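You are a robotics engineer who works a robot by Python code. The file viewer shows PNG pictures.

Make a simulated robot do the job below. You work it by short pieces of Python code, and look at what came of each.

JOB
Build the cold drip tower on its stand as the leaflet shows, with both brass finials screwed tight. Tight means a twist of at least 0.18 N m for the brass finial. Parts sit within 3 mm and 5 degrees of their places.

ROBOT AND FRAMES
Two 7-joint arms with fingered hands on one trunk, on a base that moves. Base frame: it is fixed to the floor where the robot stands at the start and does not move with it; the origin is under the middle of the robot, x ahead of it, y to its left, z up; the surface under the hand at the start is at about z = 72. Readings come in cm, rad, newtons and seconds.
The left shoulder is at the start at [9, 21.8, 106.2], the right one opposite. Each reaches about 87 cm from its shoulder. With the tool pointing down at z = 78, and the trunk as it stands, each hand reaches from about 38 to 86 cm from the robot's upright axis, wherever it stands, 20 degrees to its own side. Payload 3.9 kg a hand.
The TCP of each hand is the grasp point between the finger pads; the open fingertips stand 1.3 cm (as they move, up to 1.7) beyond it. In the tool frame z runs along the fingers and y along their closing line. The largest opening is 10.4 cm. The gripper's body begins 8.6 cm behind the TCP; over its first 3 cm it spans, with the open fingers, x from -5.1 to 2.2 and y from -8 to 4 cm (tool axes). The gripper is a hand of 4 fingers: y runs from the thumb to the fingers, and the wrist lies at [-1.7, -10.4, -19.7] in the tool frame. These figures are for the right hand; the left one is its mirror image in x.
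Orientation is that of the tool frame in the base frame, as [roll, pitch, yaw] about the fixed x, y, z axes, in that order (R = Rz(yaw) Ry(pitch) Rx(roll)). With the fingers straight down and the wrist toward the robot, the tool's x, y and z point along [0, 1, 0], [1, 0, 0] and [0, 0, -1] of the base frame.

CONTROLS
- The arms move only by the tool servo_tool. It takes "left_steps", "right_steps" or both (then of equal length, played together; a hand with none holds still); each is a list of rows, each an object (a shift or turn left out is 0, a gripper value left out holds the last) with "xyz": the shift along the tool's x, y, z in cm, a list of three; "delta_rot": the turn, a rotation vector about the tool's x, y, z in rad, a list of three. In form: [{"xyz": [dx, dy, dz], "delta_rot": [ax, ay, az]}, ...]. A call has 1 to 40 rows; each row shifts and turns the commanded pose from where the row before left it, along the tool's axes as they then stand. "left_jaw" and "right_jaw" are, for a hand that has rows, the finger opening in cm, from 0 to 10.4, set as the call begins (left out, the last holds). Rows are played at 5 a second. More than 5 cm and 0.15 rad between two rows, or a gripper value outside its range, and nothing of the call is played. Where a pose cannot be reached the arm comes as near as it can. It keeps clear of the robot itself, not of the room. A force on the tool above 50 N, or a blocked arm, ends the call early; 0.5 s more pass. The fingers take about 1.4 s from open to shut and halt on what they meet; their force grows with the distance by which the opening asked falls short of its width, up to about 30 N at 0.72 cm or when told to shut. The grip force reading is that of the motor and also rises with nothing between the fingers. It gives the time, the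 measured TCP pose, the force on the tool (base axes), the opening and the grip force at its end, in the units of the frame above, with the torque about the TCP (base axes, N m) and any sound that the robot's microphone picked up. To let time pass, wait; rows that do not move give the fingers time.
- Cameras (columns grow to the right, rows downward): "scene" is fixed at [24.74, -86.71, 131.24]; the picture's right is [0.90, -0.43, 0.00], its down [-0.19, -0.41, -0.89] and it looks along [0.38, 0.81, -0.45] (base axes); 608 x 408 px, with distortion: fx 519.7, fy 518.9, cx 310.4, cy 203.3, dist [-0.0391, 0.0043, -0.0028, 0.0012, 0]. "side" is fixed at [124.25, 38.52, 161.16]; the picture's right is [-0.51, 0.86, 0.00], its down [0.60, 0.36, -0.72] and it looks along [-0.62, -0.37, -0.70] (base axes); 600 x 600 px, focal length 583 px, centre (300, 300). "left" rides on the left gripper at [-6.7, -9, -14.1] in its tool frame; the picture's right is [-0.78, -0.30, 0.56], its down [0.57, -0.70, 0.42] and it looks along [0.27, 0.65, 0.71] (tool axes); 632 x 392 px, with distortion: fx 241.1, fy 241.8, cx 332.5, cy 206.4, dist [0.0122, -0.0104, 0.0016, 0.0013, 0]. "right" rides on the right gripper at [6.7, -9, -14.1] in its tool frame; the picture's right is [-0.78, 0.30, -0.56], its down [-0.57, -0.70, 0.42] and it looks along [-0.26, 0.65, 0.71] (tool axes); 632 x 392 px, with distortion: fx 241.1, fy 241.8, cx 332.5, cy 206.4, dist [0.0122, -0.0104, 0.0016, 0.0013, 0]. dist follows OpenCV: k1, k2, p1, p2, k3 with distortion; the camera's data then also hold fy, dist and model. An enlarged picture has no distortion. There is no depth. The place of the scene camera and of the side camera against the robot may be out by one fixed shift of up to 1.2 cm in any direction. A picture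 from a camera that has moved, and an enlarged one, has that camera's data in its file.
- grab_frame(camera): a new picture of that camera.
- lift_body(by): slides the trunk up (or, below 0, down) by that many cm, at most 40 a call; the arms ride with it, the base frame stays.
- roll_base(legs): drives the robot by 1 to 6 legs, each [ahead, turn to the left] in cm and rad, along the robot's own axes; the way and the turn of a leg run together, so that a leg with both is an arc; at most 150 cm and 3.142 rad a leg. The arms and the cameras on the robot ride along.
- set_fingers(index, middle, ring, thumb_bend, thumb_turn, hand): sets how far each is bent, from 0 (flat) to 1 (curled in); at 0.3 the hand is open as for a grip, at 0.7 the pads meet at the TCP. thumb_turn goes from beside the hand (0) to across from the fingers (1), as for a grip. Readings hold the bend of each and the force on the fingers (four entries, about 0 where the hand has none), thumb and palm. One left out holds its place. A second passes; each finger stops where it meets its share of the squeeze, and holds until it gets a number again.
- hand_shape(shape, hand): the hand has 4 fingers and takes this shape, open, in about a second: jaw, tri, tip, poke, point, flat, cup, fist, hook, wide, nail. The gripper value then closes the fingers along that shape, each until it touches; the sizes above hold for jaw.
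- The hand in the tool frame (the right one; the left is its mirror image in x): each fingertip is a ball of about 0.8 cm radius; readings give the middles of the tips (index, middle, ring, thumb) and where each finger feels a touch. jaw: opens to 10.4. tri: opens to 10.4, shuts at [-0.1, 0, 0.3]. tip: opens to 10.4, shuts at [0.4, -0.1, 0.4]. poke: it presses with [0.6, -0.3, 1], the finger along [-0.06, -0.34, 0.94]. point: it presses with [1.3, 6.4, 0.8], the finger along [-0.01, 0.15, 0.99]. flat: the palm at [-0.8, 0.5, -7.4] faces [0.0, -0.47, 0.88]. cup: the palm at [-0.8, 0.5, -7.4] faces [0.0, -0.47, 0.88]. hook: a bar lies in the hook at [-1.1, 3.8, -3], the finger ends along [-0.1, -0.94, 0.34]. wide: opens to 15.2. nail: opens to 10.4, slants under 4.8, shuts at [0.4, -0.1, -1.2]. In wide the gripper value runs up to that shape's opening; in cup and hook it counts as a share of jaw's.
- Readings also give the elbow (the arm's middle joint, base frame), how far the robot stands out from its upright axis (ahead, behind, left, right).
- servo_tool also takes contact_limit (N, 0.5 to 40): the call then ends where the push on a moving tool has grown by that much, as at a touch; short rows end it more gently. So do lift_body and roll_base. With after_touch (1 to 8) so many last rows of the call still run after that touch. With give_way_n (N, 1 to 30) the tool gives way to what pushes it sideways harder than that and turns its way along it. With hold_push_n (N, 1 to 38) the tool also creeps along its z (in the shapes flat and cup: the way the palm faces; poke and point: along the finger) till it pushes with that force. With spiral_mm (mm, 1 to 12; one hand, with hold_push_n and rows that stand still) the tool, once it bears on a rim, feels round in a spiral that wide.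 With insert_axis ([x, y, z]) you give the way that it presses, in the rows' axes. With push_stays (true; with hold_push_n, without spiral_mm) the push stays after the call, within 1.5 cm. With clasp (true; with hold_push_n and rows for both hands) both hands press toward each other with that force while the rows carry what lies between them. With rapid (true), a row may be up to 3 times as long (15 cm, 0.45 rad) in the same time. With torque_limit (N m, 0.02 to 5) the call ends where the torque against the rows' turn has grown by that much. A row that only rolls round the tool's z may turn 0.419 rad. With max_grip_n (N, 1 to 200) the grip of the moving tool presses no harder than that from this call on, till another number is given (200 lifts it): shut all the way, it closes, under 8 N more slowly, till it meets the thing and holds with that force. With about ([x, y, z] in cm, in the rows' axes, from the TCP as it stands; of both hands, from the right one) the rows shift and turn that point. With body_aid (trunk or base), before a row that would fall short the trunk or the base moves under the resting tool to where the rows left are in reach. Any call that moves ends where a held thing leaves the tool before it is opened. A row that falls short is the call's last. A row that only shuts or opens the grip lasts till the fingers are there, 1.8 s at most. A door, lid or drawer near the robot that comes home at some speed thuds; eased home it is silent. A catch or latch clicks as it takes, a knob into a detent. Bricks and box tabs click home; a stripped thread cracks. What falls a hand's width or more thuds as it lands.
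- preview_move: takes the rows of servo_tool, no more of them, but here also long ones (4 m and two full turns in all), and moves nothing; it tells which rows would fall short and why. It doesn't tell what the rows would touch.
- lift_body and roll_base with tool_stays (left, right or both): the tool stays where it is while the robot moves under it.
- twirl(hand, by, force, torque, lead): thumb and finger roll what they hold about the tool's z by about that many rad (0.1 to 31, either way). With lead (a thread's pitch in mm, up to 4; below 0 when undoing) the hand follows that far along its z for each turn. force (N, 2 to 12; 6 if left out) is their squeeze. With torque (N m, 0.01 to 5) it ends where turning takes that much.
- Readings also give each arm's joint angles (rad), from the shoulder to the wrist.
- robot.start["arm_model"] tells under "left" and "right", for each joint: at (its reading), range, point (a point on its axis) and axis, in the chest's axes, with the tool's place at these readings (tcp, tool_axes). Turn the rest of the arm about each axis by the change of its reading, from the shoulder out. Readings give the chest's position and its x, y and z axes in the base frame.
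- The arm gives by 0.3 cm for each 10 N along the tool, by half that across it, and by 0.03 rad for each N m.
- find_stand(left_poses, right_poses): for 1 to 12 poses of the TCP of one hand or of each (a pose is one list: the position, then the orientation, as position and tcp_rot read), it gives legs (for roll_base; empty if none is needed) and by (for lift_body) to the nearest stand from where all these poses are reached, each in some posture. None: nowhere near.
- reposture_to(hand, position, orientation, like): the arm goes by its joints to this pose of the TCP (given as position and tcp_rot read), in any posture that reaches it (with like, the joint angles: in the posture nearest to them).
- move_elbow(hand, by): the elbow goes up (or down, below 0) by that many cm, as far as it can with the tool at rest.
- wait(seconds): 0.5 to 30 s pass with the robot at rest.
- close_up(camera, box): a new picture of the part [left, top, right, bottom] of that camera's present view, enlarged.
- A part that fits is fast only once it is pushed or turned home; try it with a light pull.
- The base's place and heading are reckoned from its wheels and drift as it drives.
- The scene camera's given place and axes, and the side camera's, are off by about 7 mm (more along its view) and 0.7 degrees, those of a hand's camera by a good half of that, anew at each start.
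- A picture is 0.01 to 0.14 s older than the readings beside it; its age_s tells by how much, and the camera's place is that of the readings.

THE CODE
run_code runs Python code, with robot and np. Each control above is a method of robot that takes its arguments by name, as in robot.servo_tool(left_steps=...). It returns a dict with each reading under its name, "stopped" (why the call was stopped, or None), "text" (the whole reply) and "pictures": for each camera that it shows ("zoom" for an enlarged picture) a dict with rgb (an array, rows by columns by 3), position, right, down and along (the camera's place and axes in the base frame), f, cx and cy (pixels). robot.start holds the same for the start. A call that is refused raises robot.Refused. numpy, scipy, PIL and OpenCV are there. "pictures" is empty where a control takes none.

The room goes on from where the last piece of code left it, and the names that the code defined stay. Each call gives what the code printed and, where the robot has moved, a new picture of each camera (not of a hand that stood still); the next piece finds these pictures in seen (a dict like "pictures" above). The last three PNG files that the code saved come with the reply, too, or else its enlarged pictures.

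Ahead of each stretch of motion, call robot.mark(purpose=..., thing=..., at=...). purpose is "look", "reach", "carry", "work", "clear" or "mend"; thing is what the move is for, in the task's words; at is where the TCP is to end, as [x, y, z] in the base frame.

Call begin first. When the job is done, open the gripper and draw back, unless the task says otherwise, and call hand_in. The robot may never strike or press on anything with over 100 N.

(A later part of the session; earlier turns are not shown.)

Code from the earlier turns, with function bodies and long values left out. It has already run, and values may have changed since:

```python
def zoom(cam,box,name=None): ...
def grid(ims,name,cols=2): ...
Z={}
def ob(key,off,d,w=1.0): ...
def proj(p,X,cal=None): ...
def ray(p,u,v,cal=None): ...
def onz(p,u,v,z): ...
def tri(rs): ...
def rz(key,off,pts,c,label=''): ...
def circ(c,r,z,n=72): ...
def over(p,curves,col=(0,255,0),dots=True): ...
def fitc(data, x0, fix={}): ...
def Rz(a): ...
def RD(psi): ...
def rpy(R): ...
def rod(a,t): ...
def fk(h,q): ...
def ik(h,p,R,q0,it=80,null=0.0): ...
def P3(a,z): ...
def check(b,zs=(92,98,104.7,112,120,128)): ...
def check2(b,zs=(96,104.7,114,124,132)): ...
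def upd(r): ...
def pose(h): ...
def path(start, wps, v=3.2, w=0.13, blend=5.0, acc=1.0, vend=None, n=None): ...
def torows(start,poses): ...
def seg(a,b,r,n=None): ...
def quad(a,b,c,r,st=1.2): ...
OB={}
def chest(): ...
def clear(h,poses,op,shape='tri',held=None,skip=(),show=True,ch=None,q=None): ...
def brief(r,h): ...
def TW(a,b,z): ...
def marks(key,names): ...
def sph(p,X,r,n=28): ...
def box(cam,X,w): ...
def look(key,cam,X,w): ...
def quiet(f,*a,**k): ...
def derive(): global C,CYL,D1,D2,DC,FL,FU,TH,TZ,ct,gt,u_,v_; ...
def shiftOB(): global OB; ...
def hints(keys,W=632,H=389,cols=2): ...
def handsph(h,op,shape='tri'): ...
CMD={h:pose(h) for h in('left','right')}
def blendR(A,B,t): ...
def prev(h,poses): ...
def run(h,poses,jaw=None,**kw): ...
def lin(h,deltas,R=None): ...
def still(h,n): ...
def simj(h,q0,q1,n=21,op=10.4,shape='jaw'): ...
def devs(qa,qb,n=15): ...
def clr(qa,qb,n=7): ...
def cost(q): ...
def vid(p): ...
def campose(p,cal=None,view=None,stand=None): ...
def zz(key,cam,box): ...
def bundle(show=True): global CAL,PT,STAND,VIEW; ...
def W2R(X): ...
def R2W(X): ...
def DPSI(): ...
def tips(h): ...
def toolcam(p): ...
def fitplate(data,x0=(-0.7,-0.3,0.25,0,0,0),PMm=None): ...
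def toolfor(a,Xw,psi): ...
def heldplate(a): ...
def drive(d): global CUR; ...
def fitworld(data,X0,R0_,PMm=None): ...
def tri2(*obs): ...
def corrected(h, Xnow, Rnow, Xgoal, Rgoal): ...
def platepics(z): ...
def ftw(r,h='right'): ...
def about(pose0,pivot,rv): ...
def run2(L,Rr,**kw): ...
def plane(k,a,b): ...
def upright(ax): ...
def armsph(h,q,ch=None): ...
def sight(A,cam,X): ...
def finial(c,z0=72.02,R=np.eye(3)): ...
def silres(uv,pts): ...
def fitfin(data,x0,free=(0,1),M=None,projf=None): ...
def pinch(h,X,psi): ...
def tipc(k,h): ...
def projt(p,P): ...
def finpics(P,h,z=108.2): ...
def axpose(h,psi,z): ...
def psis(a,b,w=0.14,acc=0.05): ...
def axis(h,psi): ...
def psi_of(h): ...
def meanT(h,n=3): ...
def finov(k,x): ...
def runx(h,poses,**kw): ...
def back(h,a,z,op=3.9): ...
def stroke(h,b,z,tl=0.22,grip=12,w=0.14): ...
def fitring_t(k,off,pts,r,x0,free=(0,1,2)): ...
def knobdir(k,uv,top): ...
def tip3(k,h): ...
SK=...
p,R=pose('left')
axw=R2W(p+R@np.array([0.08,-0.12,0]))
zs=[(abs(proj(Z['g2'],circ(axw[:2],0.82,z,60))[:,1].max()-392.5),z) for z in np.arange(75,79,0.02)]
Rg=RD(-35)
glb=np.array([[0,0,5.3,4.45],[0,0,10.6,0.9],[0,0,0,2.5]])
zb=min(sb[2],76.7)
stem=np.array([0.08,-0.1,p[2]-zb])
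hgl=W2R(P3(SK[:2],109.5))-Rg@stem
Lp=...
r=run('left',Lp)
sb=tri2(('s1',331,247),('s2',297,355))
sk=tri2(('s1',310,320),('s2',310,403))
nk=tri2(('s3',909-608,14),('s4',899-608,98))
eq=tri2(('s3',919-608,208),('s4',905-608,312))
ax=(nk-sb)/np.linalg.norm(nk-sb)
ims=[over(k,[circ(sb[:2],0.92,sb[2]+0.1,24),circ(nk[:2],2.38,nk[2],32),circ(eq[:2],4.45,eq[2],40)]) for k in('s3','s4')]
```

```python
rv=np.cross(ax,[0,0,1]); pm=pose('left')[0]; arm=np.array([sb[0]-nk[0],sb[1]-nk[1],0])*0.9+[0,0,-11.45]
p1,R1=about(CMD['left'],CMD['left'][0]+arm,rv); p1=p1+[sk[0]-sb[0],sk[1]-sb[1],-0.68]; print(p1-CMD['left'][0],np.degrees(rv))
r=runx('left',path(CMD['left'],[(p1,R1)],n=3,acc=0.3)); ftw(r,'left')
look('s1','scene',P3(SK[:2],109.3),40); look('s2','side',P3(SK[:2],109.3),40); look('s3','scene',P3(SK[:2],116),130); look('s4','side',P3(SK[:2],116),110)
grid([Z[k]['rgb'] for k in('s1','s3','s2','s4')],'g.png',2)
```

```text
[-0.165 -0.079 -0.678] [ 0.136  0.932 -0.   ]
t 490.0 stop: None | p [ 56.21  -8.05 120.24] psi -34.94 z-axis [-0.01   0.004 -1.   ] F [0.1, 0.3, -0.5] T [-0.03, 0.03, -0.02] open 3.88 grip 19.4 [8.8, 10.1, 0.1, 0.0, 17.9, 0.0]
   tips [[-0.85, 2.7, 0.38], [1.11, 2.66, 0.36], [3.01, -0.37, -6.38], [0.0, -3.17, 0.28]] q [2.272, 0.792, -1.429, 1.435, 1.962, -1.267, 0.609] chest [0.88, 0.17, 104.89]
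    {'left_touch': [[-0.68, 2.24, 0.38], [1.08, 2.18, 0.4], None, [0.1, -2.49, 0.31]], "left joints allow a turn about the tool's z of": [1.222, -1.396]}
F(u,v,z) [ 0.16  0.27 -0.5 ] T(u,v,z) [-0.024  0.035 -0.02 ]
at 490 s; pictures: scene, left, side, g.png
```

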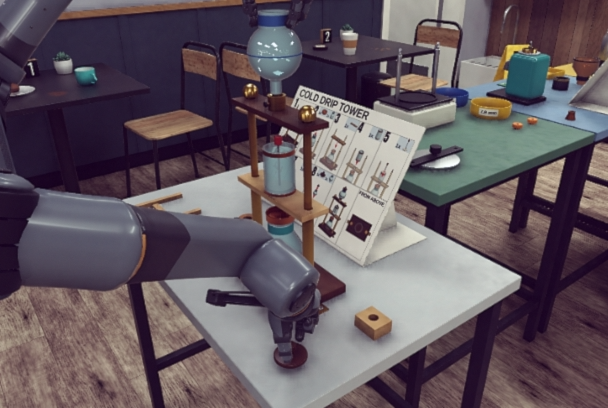

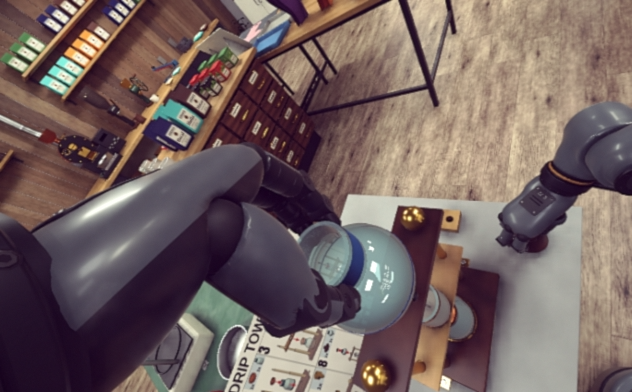

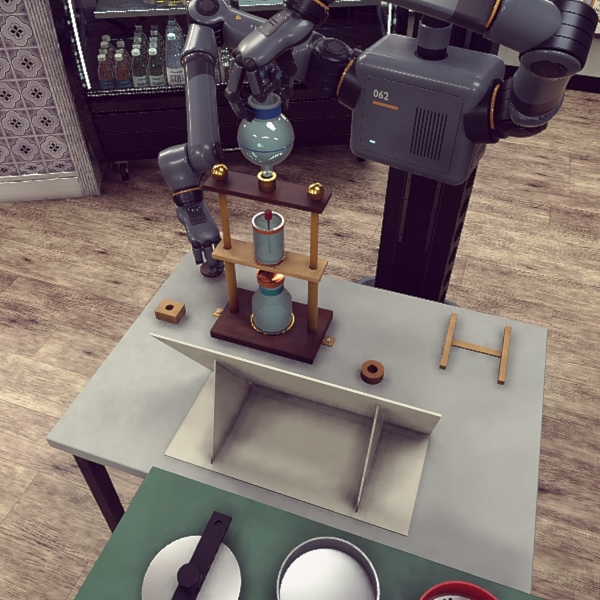

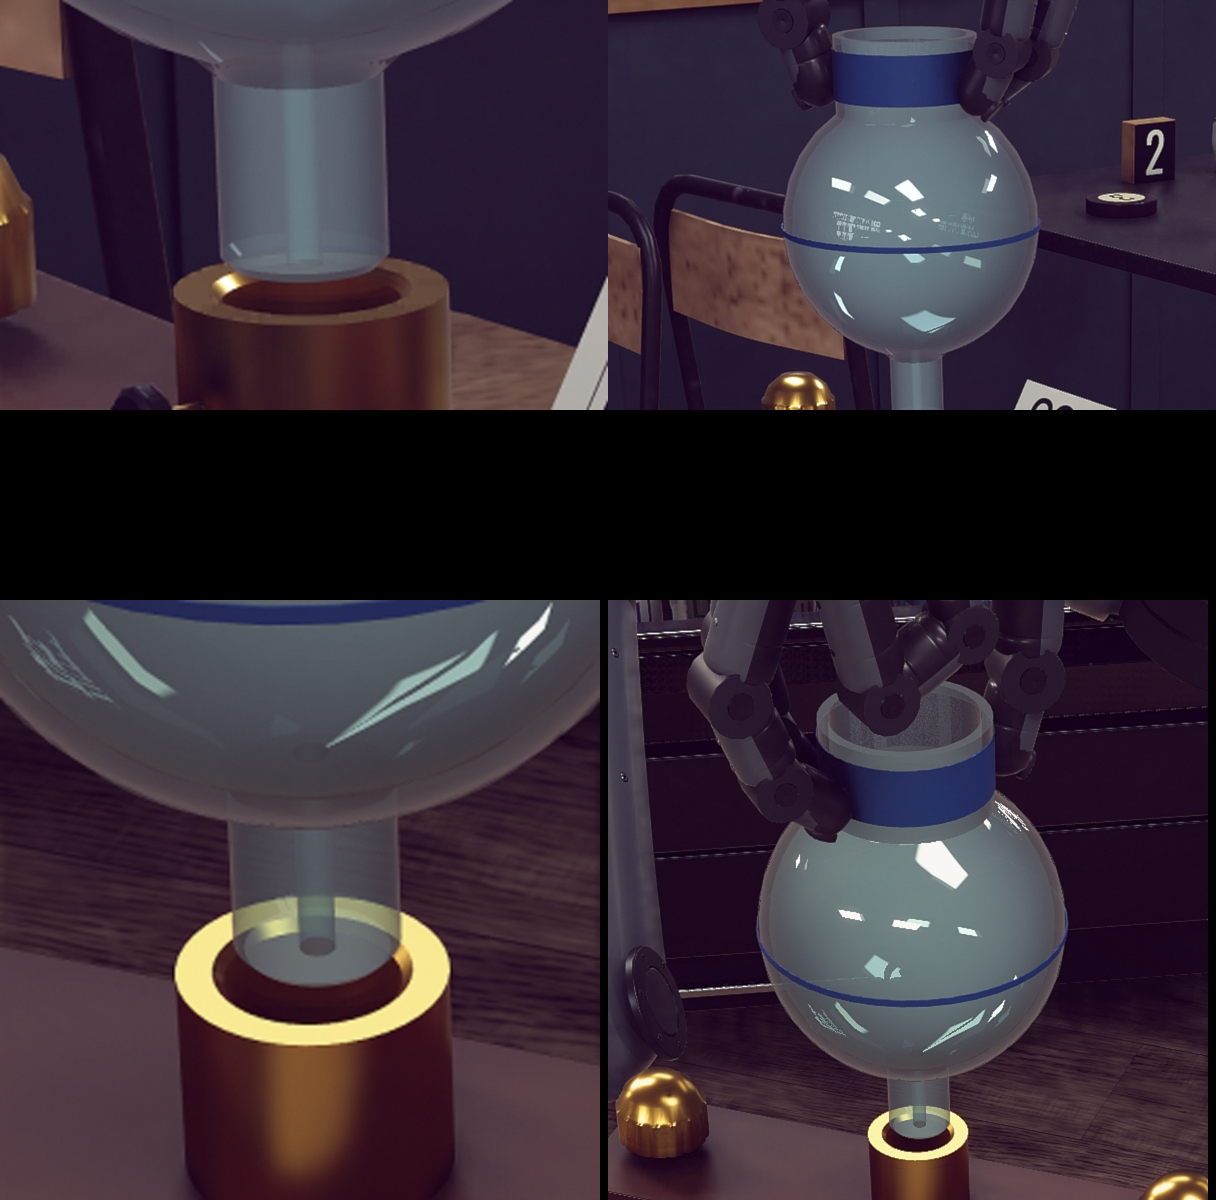

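```python
sb=tri2(('s1',305,263),('s2',317,346)); sk=tri2(('s1',311,290),('s2',312,371)); nk=tri2(('s3',904-608,37),('s4',905-608,117))
ax=(nk-sb)/np.linalg.norm(nk-sb); print(sb,sk,'tilt deg',np.degrees(ax[:2]),'offset',sk-sb)
d=sk-sb
r=run('left',lin('left',[[d[0]*.7,d[1]*.7,-0.06],[d[0]*.1,d[1]*.1,-0.12],[0,0,-0.15],[0,0,-0.15]]+[[0,0,-0.22]]*5+[[0,0,-0.15]]*7),contact_limit=3); ftw(r,'left')
look('s1','scene',P3(SK[:2],109),46); look('s2','side',P3(SK[:2],109),46); look('s3','scene',P3(SK[:2],114),140); look('s4','side',P3(SK[:2],114),120)
grid([Z[k]['rgb'] for k in('s1','s3','s2','s4')],'g.png',2)
```

```text
[ 56.231  -7.729 108.795] [ 56.28   -7.769 108.499] tilt deg [-0.198  0.118] offset [ 0.049 -0.04  -0.297]
t 493.7 stop: stopped in row 16 (left hand): the force on the tool changed by as much as was asked; the commanded pose now lies on the row's line, as far along as the tool got | p [ 56.26  -8.06 118.  ] psi -34.94 z-axis [-0.01   0.004 -1.   ] F [-0.1, 0.3, -1.5] T [-0.04, 0.01, -0.01] open 3.88 grip 19.1 [8.4, 11.2, 0.1, 0.0, 18.8, 0.0]
   tips [[-0.85, 2.7, 0.38], [1.11, 2.66, 0.36], [3.01, -0.37, -6.38], [0.0, -3.17, 0.28]] q [2.243, 0.813, -1.438, 1.504, 1.932, -1.227, 0.644] chest [0.88, 0.17, 104.89]
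    {'left_touch': [[-0.74, 2.21, 0.42], [0.99, 2.22, 0.42], None, [0.19, -2.48, 0.34]], "left joints allow a turn about the tool's z of": [1.396, -1.571], 'stopped in row 16 (left hand)': "the force on the tool changed by as much as was asked; the commanded pose now lies on the row's line, as far along as the tool got"}
F(u,v,z) [-0.04  0.31 -1.5 ] T(u,v,z) [-0.037  0.018 -0.01 ]
at 494 s; pictures: scene, left, side, g.png
```

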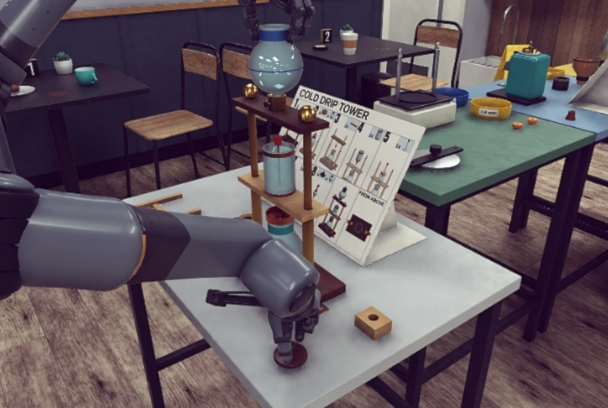

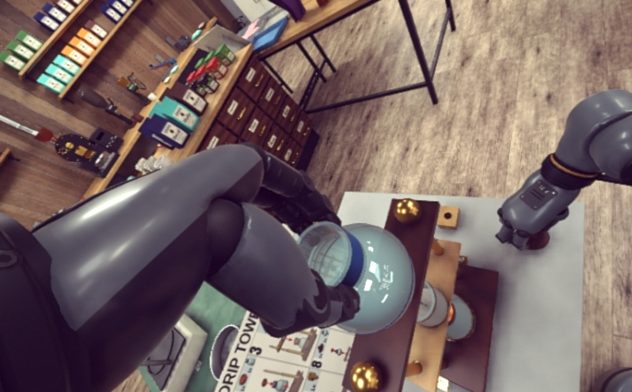

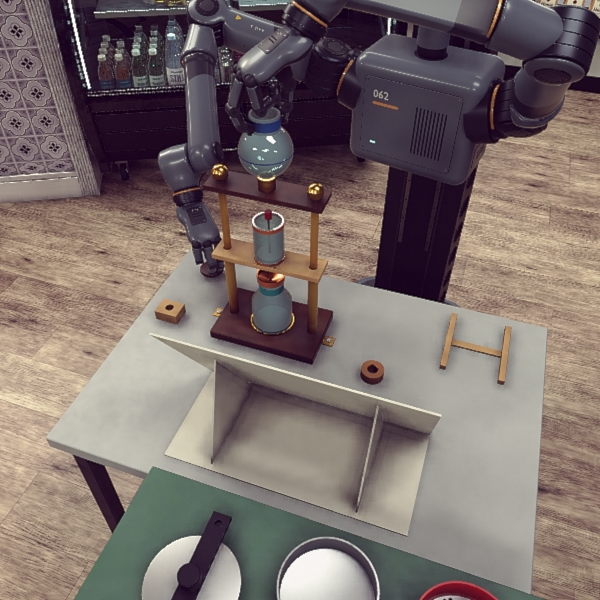

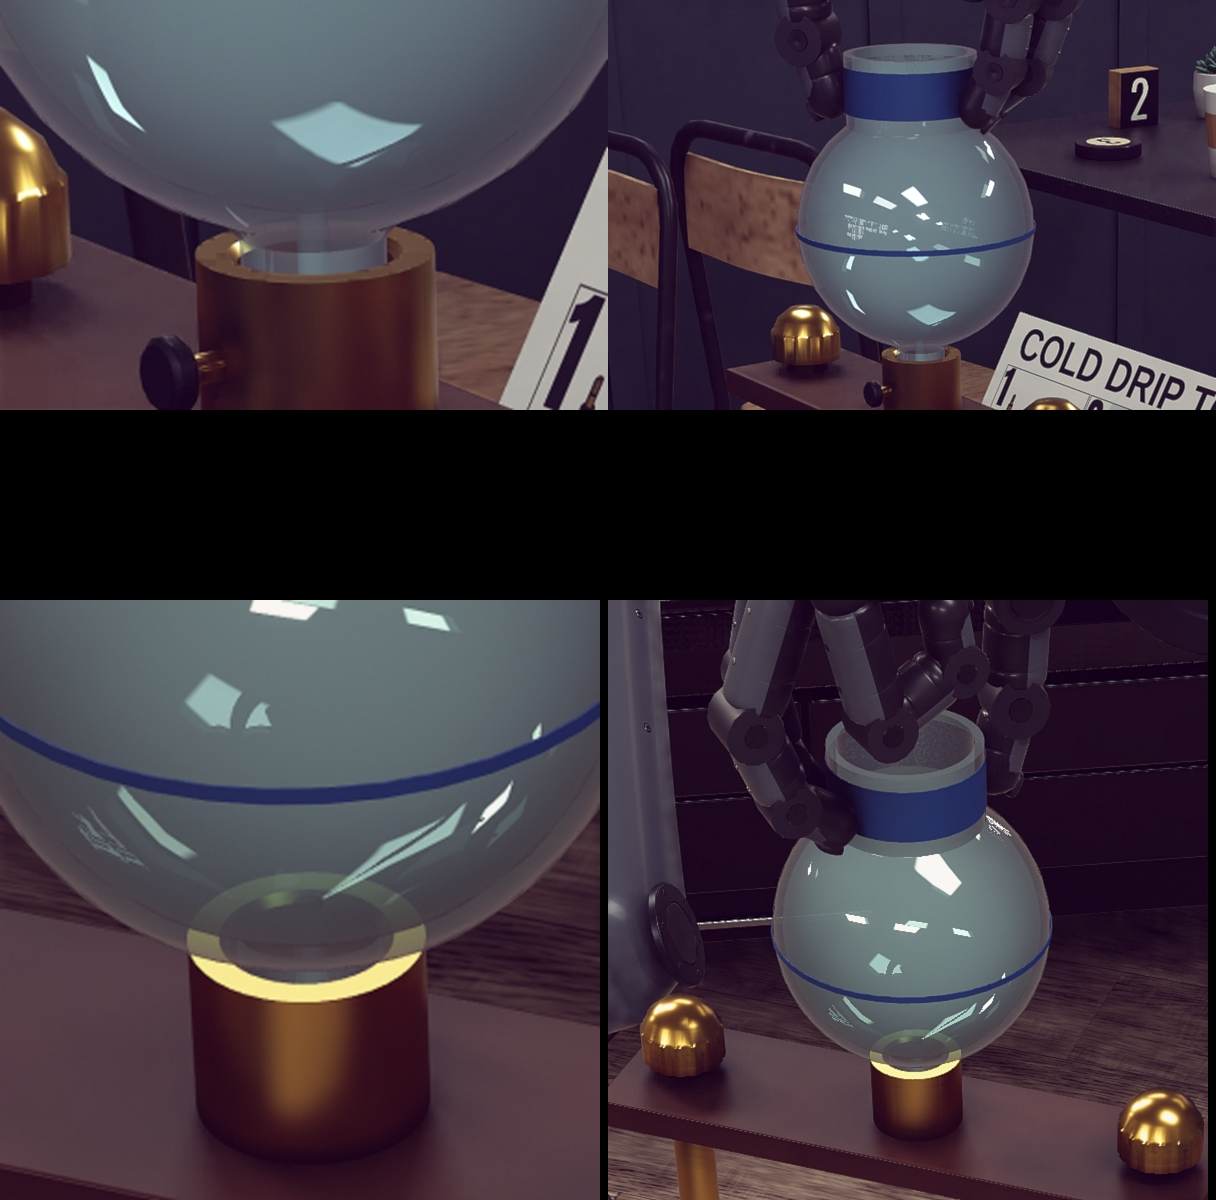

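```python
zz('d1','right',[255,215,385,295])
kpts=[(313,215),(325,180),(355,167),(390,185),(405,228),(390,268),(362,279),(328,258)]
kt=fitring_t('d1',(0,0),kpts,0.83,(0,0,0.0),(0,1))
dp=[(138,240),(150,170),(190,115),(255,96),(150,310),(185,365)]
fitring_t('d1',(0,0),dp,2.66,(0,0,2.0),(0,1))
nk0=tri2(('s3',909-608,54),('s4',905-608,150)); print('neck top',nk0)
print(pose('right')[0])
grid([Z['d1']['rgb']],'g.png',1)
```

```text
ring in tool [-0.202 -0.048  0.   ] rms 0.017
ring in tool [-0.155  0.004  2.   ] rms 0.035
neck top [ 56.418  -7.579 119.289]
[ 48.71 -29.12  75.3 ]
at 494 s; pictures: g.png
```

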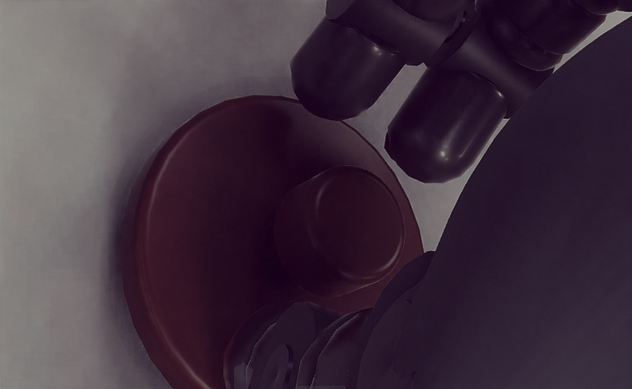

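```python
robot.mark(purpose='clear',thing='glass globe',at=list(pose('left')[0]+[0,0,5]))
CMD['right']=(pose('right')[0],CMD['right'][1])
Rp=lin('right',[[0,0,-0.08],[0,0,-0.07]]); Rp=Rp+[Rp[-1]]*4
r=run2(still('left',6),Rp,left_jaw=6.4,right_jaw=0,max_grip_n=10)
look('s1','scene',P3(SK[:2],109),46); zz('d1','right',[255,215,385,295]); look('s3','scene',P3(SK[:2],114),140); look('s4','side',P3(SK[:2],114),120)
grid([Z[k]['rgb'] for k in('s1','s3','d1','s4')],'g.png',2)
```

```text
t 496.2 stop: None | p [ 56.28  -8.08 117.98] psi -34.94 z-axis [-0.01   0.004 -1.   ] F [-0.2, 0.2, 0.5] T [-0.01, -0.01, 0.0] open 6.45 grip 0.1 [0.0, 0.1, 0.0, 0.0, 0.1, 0.0]
   tips [[-0.98, 4.04, 0.42], [1.16, 3.85, 0.4], [3.02, -0.81, -5.43], [0.09, -4.09, 0.29]] q [2.243, 0.813, -1.438, 1.504, 1.93, -1.227, 0.646] chest [0.88, 0.17, 104.89]
    {'left_mean force': [-0.01, -0.04, -0.22], 'right_mean force': [-0.17, 0.07, -0.28], 'right_touch': [[0.56, 0.68, 0.36], [-0.84, 0.61, 0.36], None, [-0.02, -0.99, 0.25]], "left joints allow a turn about the tool's z of": [1.396, -1.571], "right joints allow a turn about the tool's z of": [0.0, -2.967]}
F(u,v,z) [-0.02 -0.04 -0.22] T(u,v,z) [-0.012 -0.008  0.   ]
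t 496.2 stop: None | p [ 48.58 -29.07  75.09] psi 55.02 z-axis [ 0.001  0.002 -1.   ] F [-0.6, -0.9, -0.4] T [-0.01, 0.03, -0.02] open 1.04 grip 6.8 [3.9, 3.1, 0.0, 0.0, 6.8, 0.0]
   tips [[0.84, 1.24, 0.4], [-1.09, 1.07, 0.32], [-2.94, -0.66, -6.32], [-0.02, -1.45, 0.29]] q [1.508, 1.73, -1.904, 2.155, 2.005, -0.461, -0.627] chest [0.88, 0.17, 104.89]
    {'left_mean force': [-0.01, -0.04, -0.22], 'right_mean force': [-0.17, 0.07, -0.28], 'right_touch': [[0.56, 0.68, 0.36], [-0.84, 0.61, 0.36], None, [-0.02, -0.99, 0.25]], "left joints allow a turn about the tool's z of": [1.396, -1.571], "right joints allow a turn about the tool's z of": [0.0, -2.967]}
F(u,v,z) [-0.15  0.1  -0.28] T(u,v,z) [-0.004  0.031 -0.02 ]
at 496 s; pictures: scene, right, left, side, g.png
```

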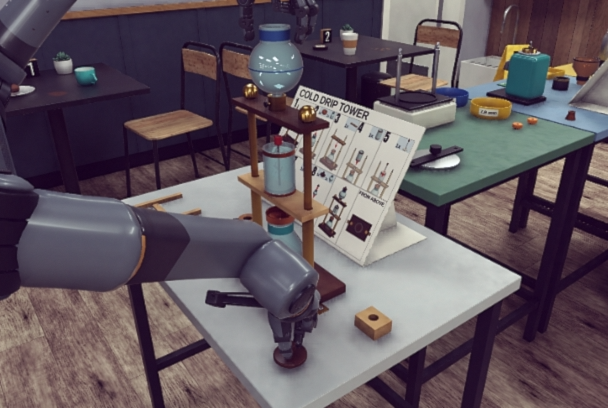

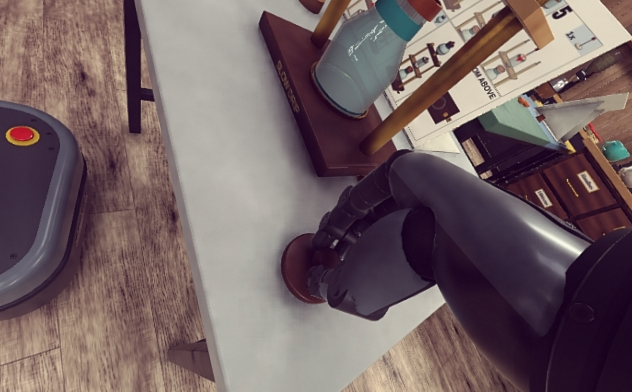

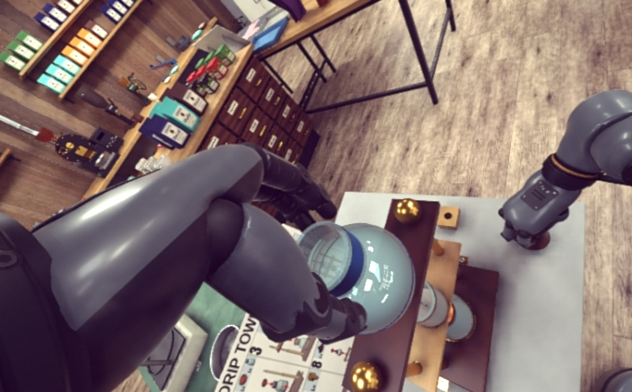

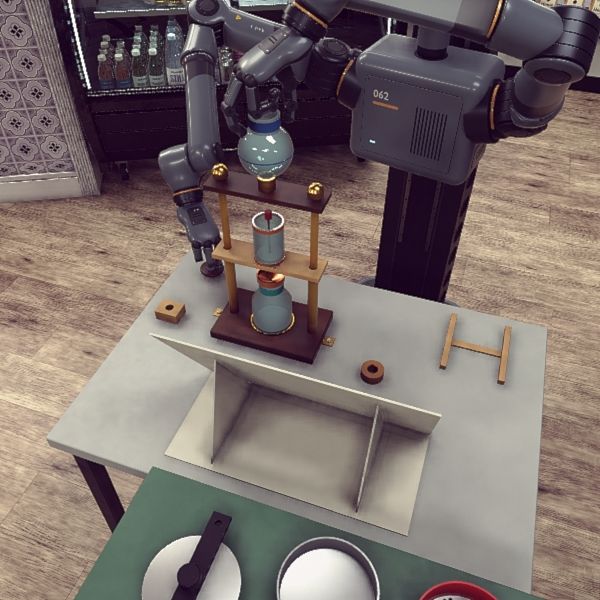

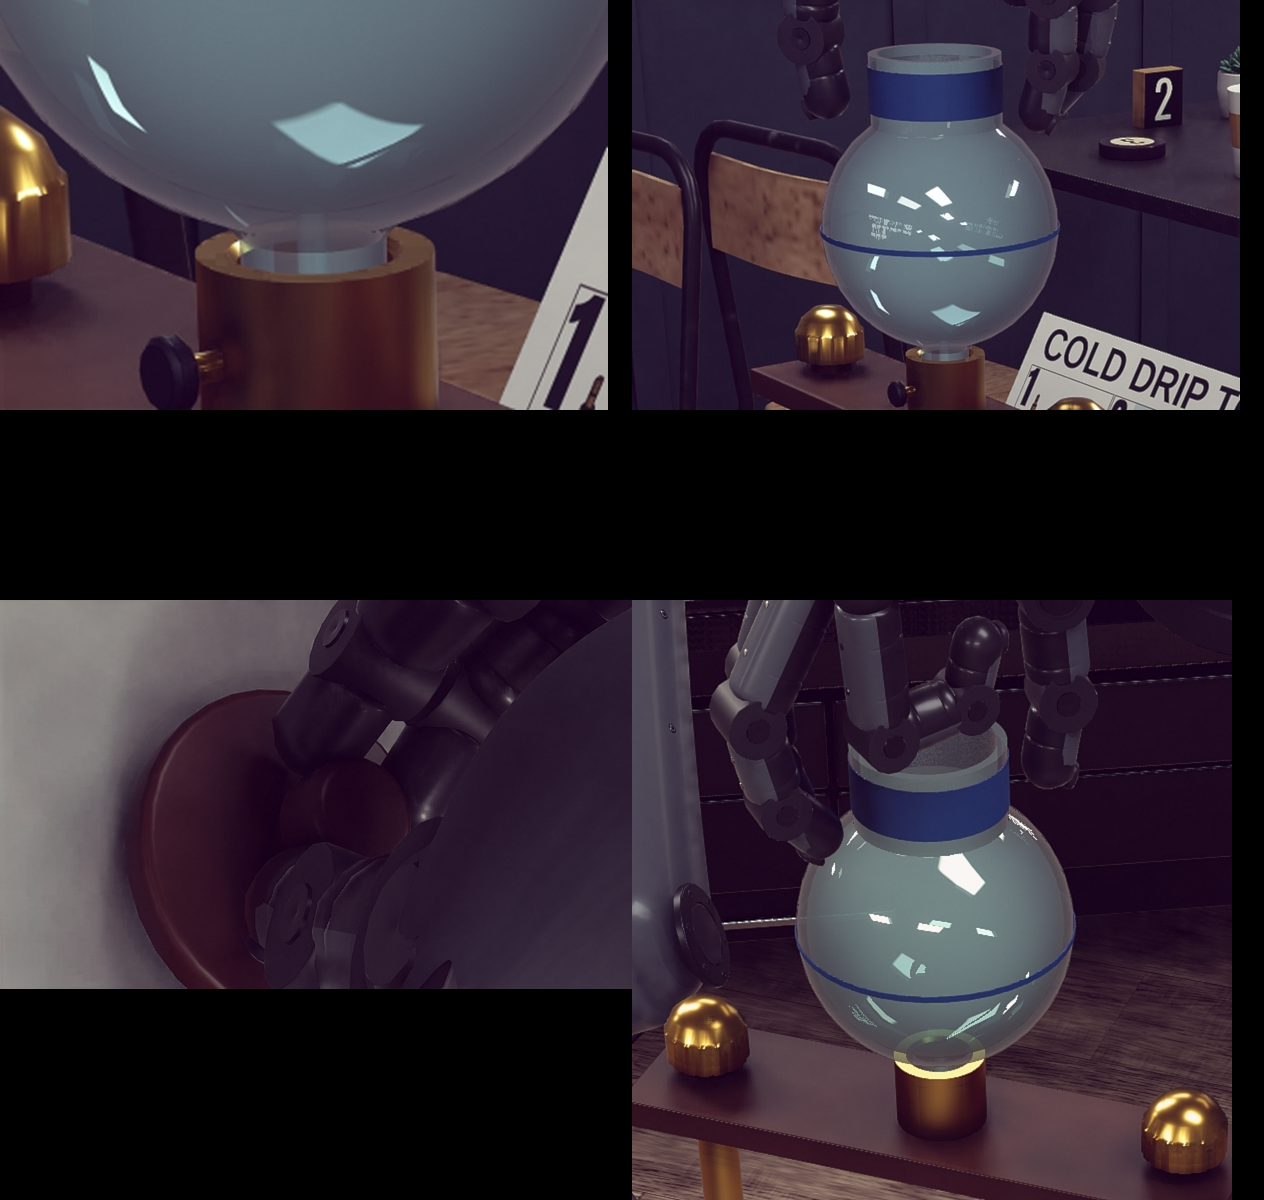

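```python
NK=np.array([56.36,-7.66,119.3])
OB['globe']=np.array([[NK[0],NK[1],113.05,4.45],[NK[0],NK[1],117.8,2.6]]); OB['holder']=np.array([[57.04,15.25,72.6,2.2]]); OB.pop('lid',None)
lid=np.array([[-0.12+1.9*np.cos(t),1.9*np.sin(t),2.3,0.85] for t in np.arange(0,6.28,0.5)])
pL=CMD['left'][0]; pR=CMD['right'][0]; Rl=RD(50)
hl=W2R(P3(NK[:2],123.3))-Rl@np.array([-0.12,-0.08,0])
Rp=path(CMD['right'],[(pR+[0,0,7],None),(np.array([48.5,-27,112.]),RD(52)),(np.array([52.5,-17,hl[2]+3.3]),Rl),(hl+[0,0,3],Rl),(hl,Rl)],v=3.0,acc=0.6,blend=6); print(len(Rp))
Lp=path(CMD['left'],[(pL+[0,0,6.5],None),(np.array([52,12,123.]),RD(-28)),(np.array([48,26,114.]),RD(-20))],v=2.8,acc=0.6,blend=4); print(len(Lp))
Lp=Lp+[Lp[-1]]*(len(Rp)-len(Lp))
clear('right',Rp,1.1,'tri',held=lid); clear('left',Lp,6.4,'tri')
pr=robot.preview_move(left_steps=torows(CMD['left'],Lp),right_steps=torows(CMD['right'],Rp)); print(pr['text'][:100])
```

```text
28
21
28 rows; near: {('held', 'globe'): (0.2, 27), ('hand', 'globe'): (1.7, 27)} | joint margin 0.28 err 0.00 arm low 89 q [ 1.949  1.068 -0.998  1.47   1.97  -1.518  0.15 ]
28 rows; near: {('hand', 'globe'): (0.3, 0)} | joint margin 0.36 err 0.00 arm low 100 q [ 1.735  1.862 -1.003  2.155  1.968 -1.373  0.478]
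every row is in reach
left fingertips at the last pose, as now bent (base frame): [[51.4, 23.6, 113.
at 496 s; pictures: scene, side
```

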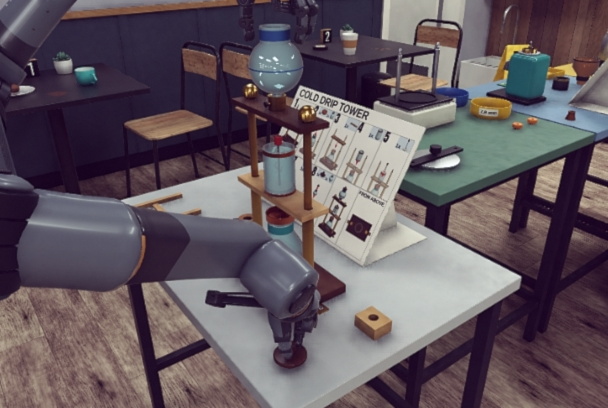

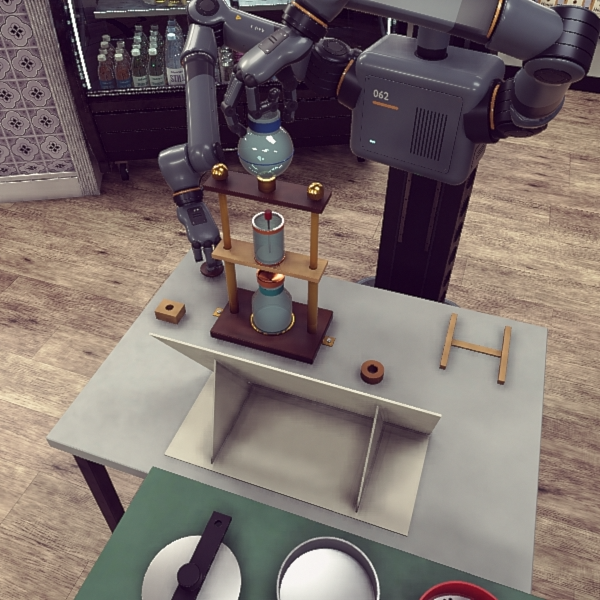

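```python
Lp=path(CMD['left'],[(pL+[0,0,7.5],None),(np.array([53,12,124.]),RD(-28)),(np.array([50,28,114.]),RD(-20))],v=2.8,acc=0.6,blend=3.5)
Lp=Lp+[Lp[-1]]*(len(Rp)-len(Lp))
for i in range(0,10): clear('left',[Lp[i]],6.4,'tri',show=True)
robot.mark(purpose='carry',thing='dark lid',at=list(hl-[0,0,1.65]))
r=run2(Lp,Rp)
look('s3','scene',P3(NK[:2],120.3),64); look('s4','side',P3(NK[:2],120.3),70); zz('d1b','right',[255,215,385,295]); zz('d2','right',[240,215,350,330])
grid([Z[k]['rgb'] for k in('s3','d1b','s4','d2')],'g.png',2)
```

```text
1 rows; near: {('hand', 'globe'): (0.3, 0)} | joint margin 0.74 err 0.00 arm low 101 q [ 2.206  0.804 -1.38   1.496  1.893 -1.265  0.653]
1 rows; near: {('hand', 'globe'): (0.4, 0)} | joint margin 0.72 err 0.00 arm low 101 q [ 2.216  0.794 -1.372  1.465  1.902 -1.284  0.638]
1 rows; near: {('hand', 'globe'): (1.1, 0)} | joint margin 0.69 err 0.00 arm low 101 q [ 2.231  0.775 -1.359  1.412  1.915 -1.315  0.615]
1 rows; near: {('hand', 'globe'): (2.4, 0)} | joint margin 0.65 err 0.00 arm low 101 q [ 2.254  0.748 -1.342  1.336  1.931 -1.358  0.581]
1 rows; near: {('hand', 'globe'): (3.7, 0)} | joint margin 0.61 err 0.00 arm low 101 q [ 2.273  0.746 -1.33   1.288  1.945 -1.396  0.555]
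1 rows; near: {('hand', 'globe'): (3.8, 0)} | joint margin 0.60 err 0.00 arm low 101 q [ 2.277  0.794 -1.328  1.318  1.954 -1.412  0.552]
1 rows; near: {('hand', 'globe'): (3.7, 0)} | joint margin 0.60 err 0.00 arm low 101 q [ 2.27   0.88  -1.332  1.401  1.961 -1.412  0.563]
1 rows; near: {} | joint margin 0.59 err 0.00 arm low 101 q [ 2.263  0.965 -1.336  1.478  1.968 -1.413  0.568]
1 rows; near: {} | joint margin 0.59 err 0.00 arm low 101 q [ 2.257  1.046 -1.34   1.544  1.975 -1.415  0.566]
1 rows; near: {} | joint margin 0.59 err 0.00 arm low 101 q [ 2.251  1.124 -1.344  1.602  1.983 -1.42   0.559]
t 502.2 stop: None | p [ 50.16  27.99 114.18] psi -20.21 z-axis [-0.001  0.006 -1.   ] F [-0.1, -0.1, 0.4] T [-0.03, 0.0, 0.03] open 6.45 grip 0.1 [0.0, 0.0, 0.0, 0.0, 0.1, 0.0]
   tips [[-0.98, 4.04, 0.42], [1.16, 3.85, 0.4], [3.02, -0.81, -5.43], [0.09, -4.09, 0.29]] q [2.1, 1.843, -1.44, 2.075, 1.948, -1.339, 0.393] chest [0.67, 0.02, 105.02]
    {'right_touch': [[0.46, 0.76, 0.4], [-0.74, 0.64, 0.35], None, [-0.06, -0.89, 0.29]], "left joints allow a turn about the tool's z of": [1.745, -2.618], "right joints allow a turn about the tool's z of": [2.269, -1.047]}
F(u,v,z) [-0.12 -0.08  0.4 ] T(u,v,z) [-0.029  0.006  0.03 ]
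t 502.2 stop: None | p [ 56.3   -7.49 123.21] psi 50.09 z-axis [ 0.002  0.002 -1.   ] F [0.9, -0.3, 0.3] T [0.01, -0.02, 0.02] open 1.03 grip 6.9 [4.0, 2.7, 0.0, 0.1, 6.1, 0.0]
   tips [[0.84, 1.24, 0.4], [-1.07, 1.03, 0.31], [-3.01, -0.43, -6.51], [0.14, -1.5, 0.26]] q [2.213, 1.129, -1.393, 1.461, 2.197, -1.356, 0.059] chest [0.67, 0.02, 105.02]
    {'right_touch': [[0.46, 0.76, 0.4], [-0.74, 0.64, 0.35], None, [-0.06, -0.89, 0.29]], "left joints allow a turn about the tool's z of": [1.745, -2.618], "right joints allow a turn about the tool's z of": [2.269, -1.047]}
F(u,v,z) [ 0.82 -0.47  0.3 ] T(u,v,z) [ 0.006 -0.022  0.02 ]
at 502 s; pictures: scene, right, left, side, g.png
```

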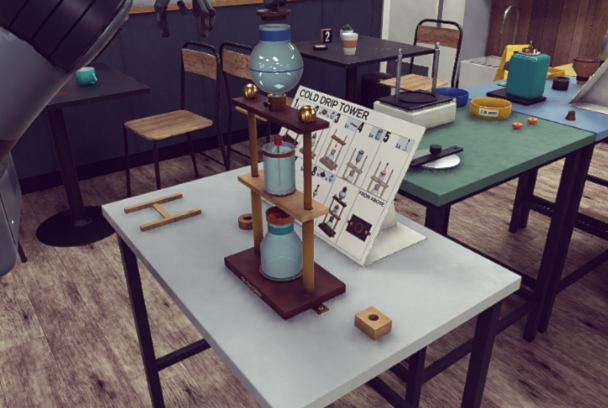

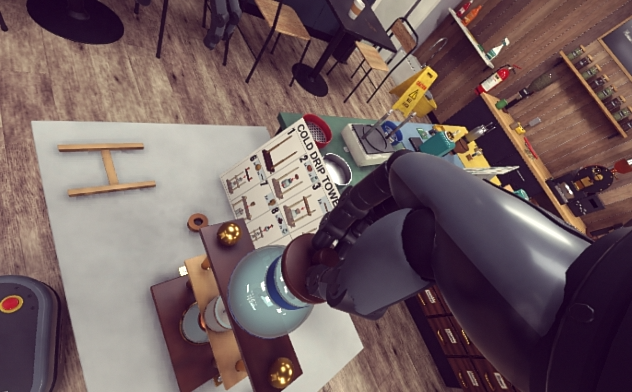

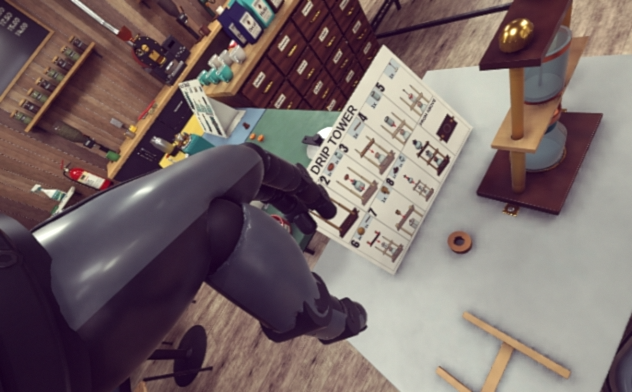

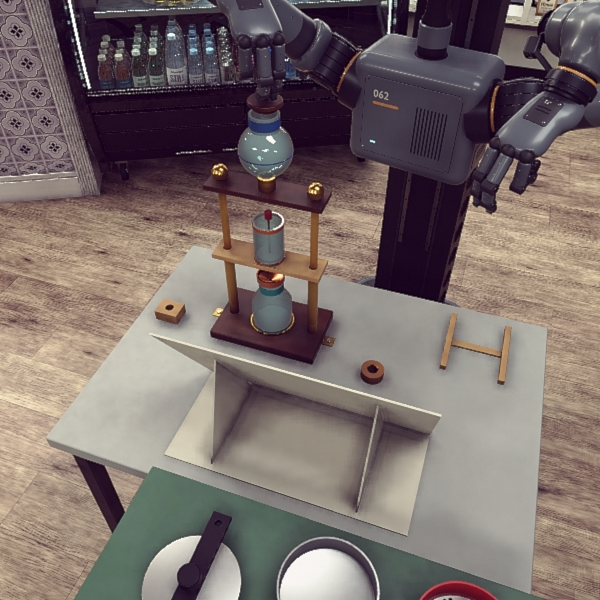

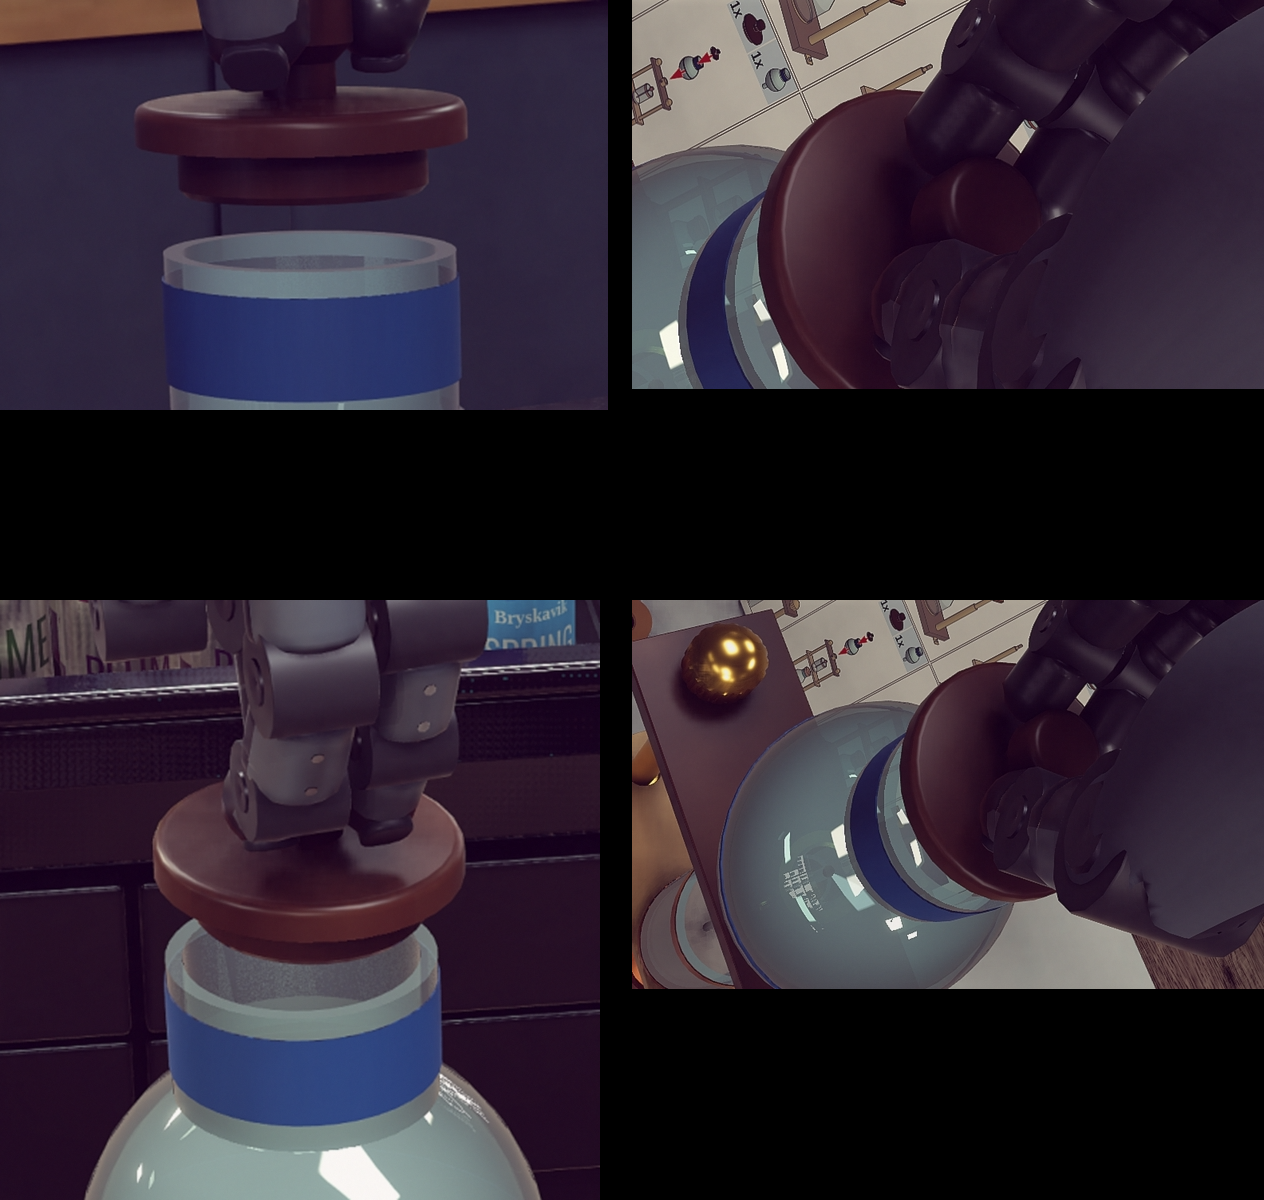

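```python
nkc=fitc([('s3',(0,0),[(163,253),(200,238),(305,230),(410,235),(456,249),(415,265),(310,271),(205,267)]),('s4',(0,600),[(164,958),(195,993),(250,1009),(305,1011),(360,1003),(415,979),(438,945),(420,916),(187,922)])],(56.36,-7.66,119.3,2.38))
spg=fitc([('s3',(0,0),[(179,186),(215,199),(305,204),(390,197),(428,182)]),('s4',(0,600),[(200,930),(240,953),(305,964),(370,953),(412,925)])],(56.3,-7.5,120.3,2.0),{3:2.0})
def lat(k,u,v,P):
    # sideways miss (cm, to the picture's right) of the ray through (u,v) from the upright line through P
    o,d=ray(Z[k],u+.5,v+.5); n=np.cross(d,[0,0,1]); n/=np.linalg.norm(n); return n[:2],n[:2]@o[:2]
def axfrom(a,b):
    n1,c1=lat(*a,None); n2,c2=lat(*b,None); return np.linalg.solve([n1,n2],[c1,c2])
A_n=axfrom(('s3',309.5,251),('s4',301,352)); A_l=axfrom(('s3',303.5,175),('s4',309.5,268)); A_d=axfrom(('s3',301.3,124),('s4',309.5,268))
print(A_n,A_l,A_d,'shift',A_n-A_l)
```

```text
fit [ 56.259  -7.833 119.459   2.374] rms 0.053146649287725146
fit [ 56.454  -7.441 120.391   2.   ] rms 0.07229499147350449
[56.317 -7.769] [56.369 -7.48 ] [56.358 -7.488] shift [-0.053 -0.288]
at 502 s; pictures: none, as the robot has not moved
```

```python
r=runx('right',lin('right',[[-0.03,-0.17,-0.2],[-0.02,-0.11,-0.3],[0,0,-0.15]])); ftw(r)
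look('s3','scene',P3(NK[:2],120),56); look('s4','side',P3(NK[:2],120),60)
grid([Z[k]['rgb'] for k in('s3','s4')],'g.png',2)
```

```text
t 503.3 stop: None | p [ 56.3   -7.84 122.62] psi 50.09 z-axis [ 0.002  0.002 -1.   ] F [0.6, -0.4, 0.0] T [0.01, -0.03, -0.01] open 1.03 grip 7.0 [3.6, 3.1, 0.1, 0.0, 6.1, 0.1]
   tips [[0.84, 1.15, 0.47], [-1.07, 1.03, 0.31], [-3.01, -0.43, -6.51], [0.0, -1.53, 0.33]] q [2.203, 1.147, -1.393, 1.487, 2.196, -1.344, 0.061] chest [0.66, 0.02, 105.02]
    {'right_touch': [[0.53, 0.68, 0.45], [-0.73, 0.54, 0.37], None, [0.01, -0.91, 0.35]], "right joints allow a turn about the tool's z of": [2.269, -1.047]}
F(u,v,z) [ 0.51 -0.51  0.  ] T(u,v,z) [ 0.004 -0.031 -0.01 ]
at 503 s; pictures: scene, right, side, g.png
```

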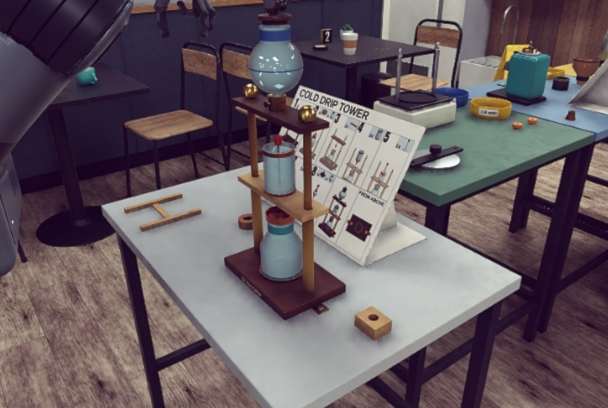

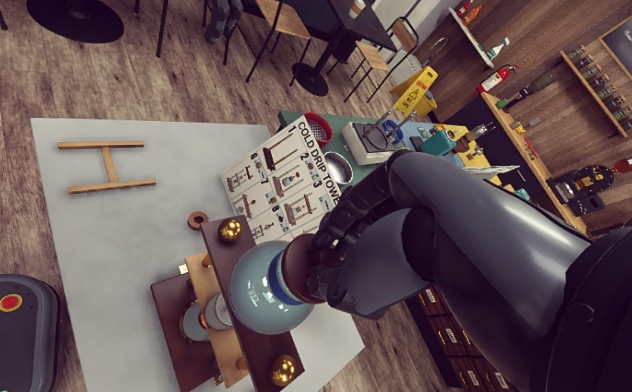

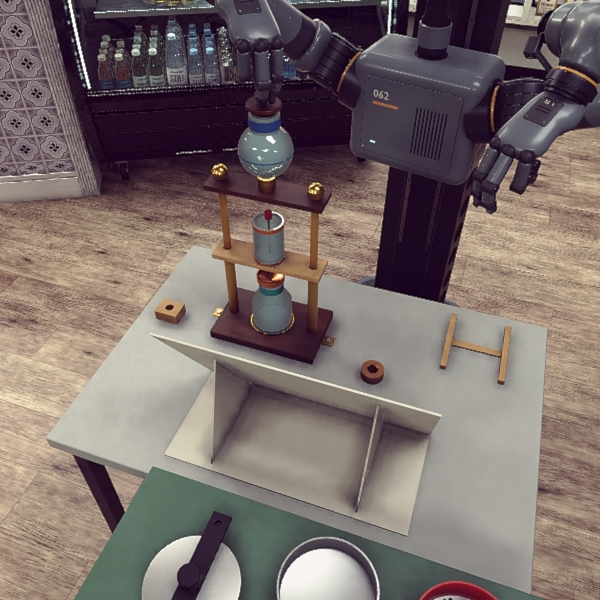

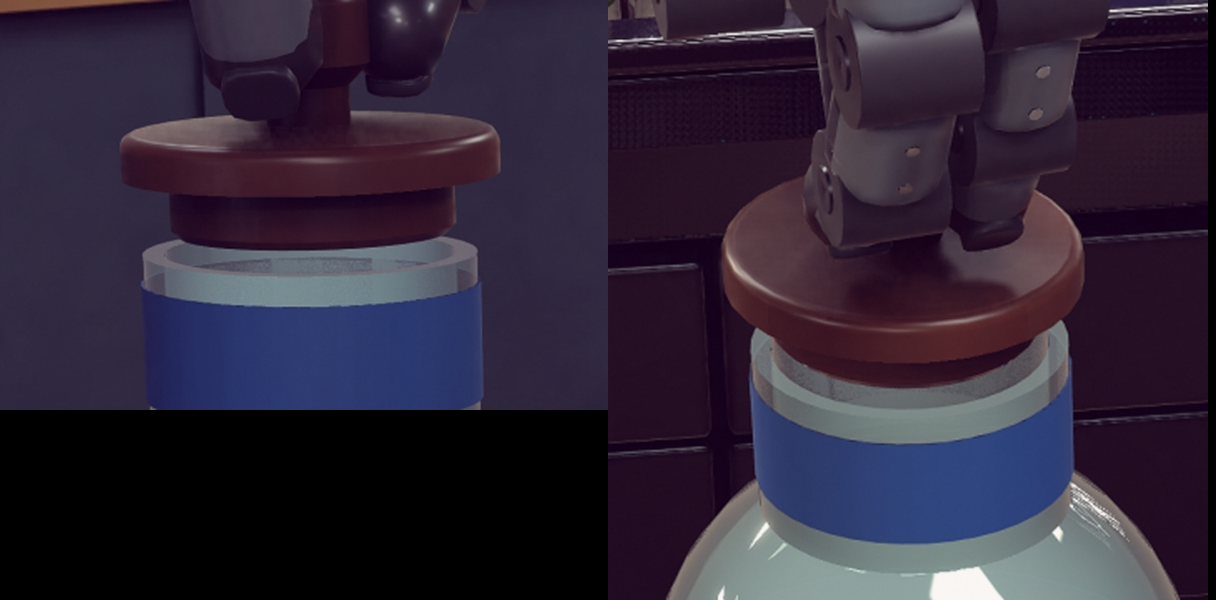

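```python
A_n=axfrom(('s3',310,254),('s4',910-608,347)); A_l=axfrom(('s3',313,215),('s4',903-608,268)); d=A_n-A_l; print(d)
r=run('right',lin('right',[[d[0]*.8,d[1]*.8,-0.08]]+[[0,0,-0.14]]*5+[[0,0,-0.1]]*7),contact_limit=2); ftw(r)
look('s3','scene',P3(NK[:2],120),56); look('s4','side',P3(NK[:2],120),60)
grid([Z[k]['rgb'] for k in('s3','s4')],'g.png',2)
```

```text
[-0.054  0.03 ]
t 506.1 stop: stopped in row 12 (right hand): the force on the tool changed by as much as was asked; the commanded pose now lies on the row's line, as far along as the tool got | p [ 56.32  -7.86 121.51] psi 50.09 z-axis [ 0.002  0.002 -1.   ] F [0.0, -0.3, 1.3] T [0.0, 0.0, 0.01] open 1.03 grip 6.9 [3.8, 3.2, 0.1, 0.0, 6.3, 0.1]
   tips [[0.84, 1.15, 0.47], [-1.07, 1.03, 0.31], [-3.01, -0.43, -6.51], [0.0, -1.53, 0.33]] q [2.185, 1.164, -1.391, 1.529, 2.185, -1.321, 0.072] chest [0.66, 0.03, 105.02]
    {'right_touch': [[0.5, 0.61, 0.33], [-0.77, 0.63, 0.36], None, [0.0, -0.87, 0.34]], "right joints allow a turn about the tool's z of": [2.443, -1.222], 'stopped in row 12 (right hand)': "the force on the tool changed by as much as was asked; the commanded pose now lies on the row's line, as far along as the tool got"}
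F(u,v,z) [-0.06 -0.29  1.3 ] T(u,v,z) [0.   0.   0.01]
at 506 s; pictures: scene, right, side, g.png
```

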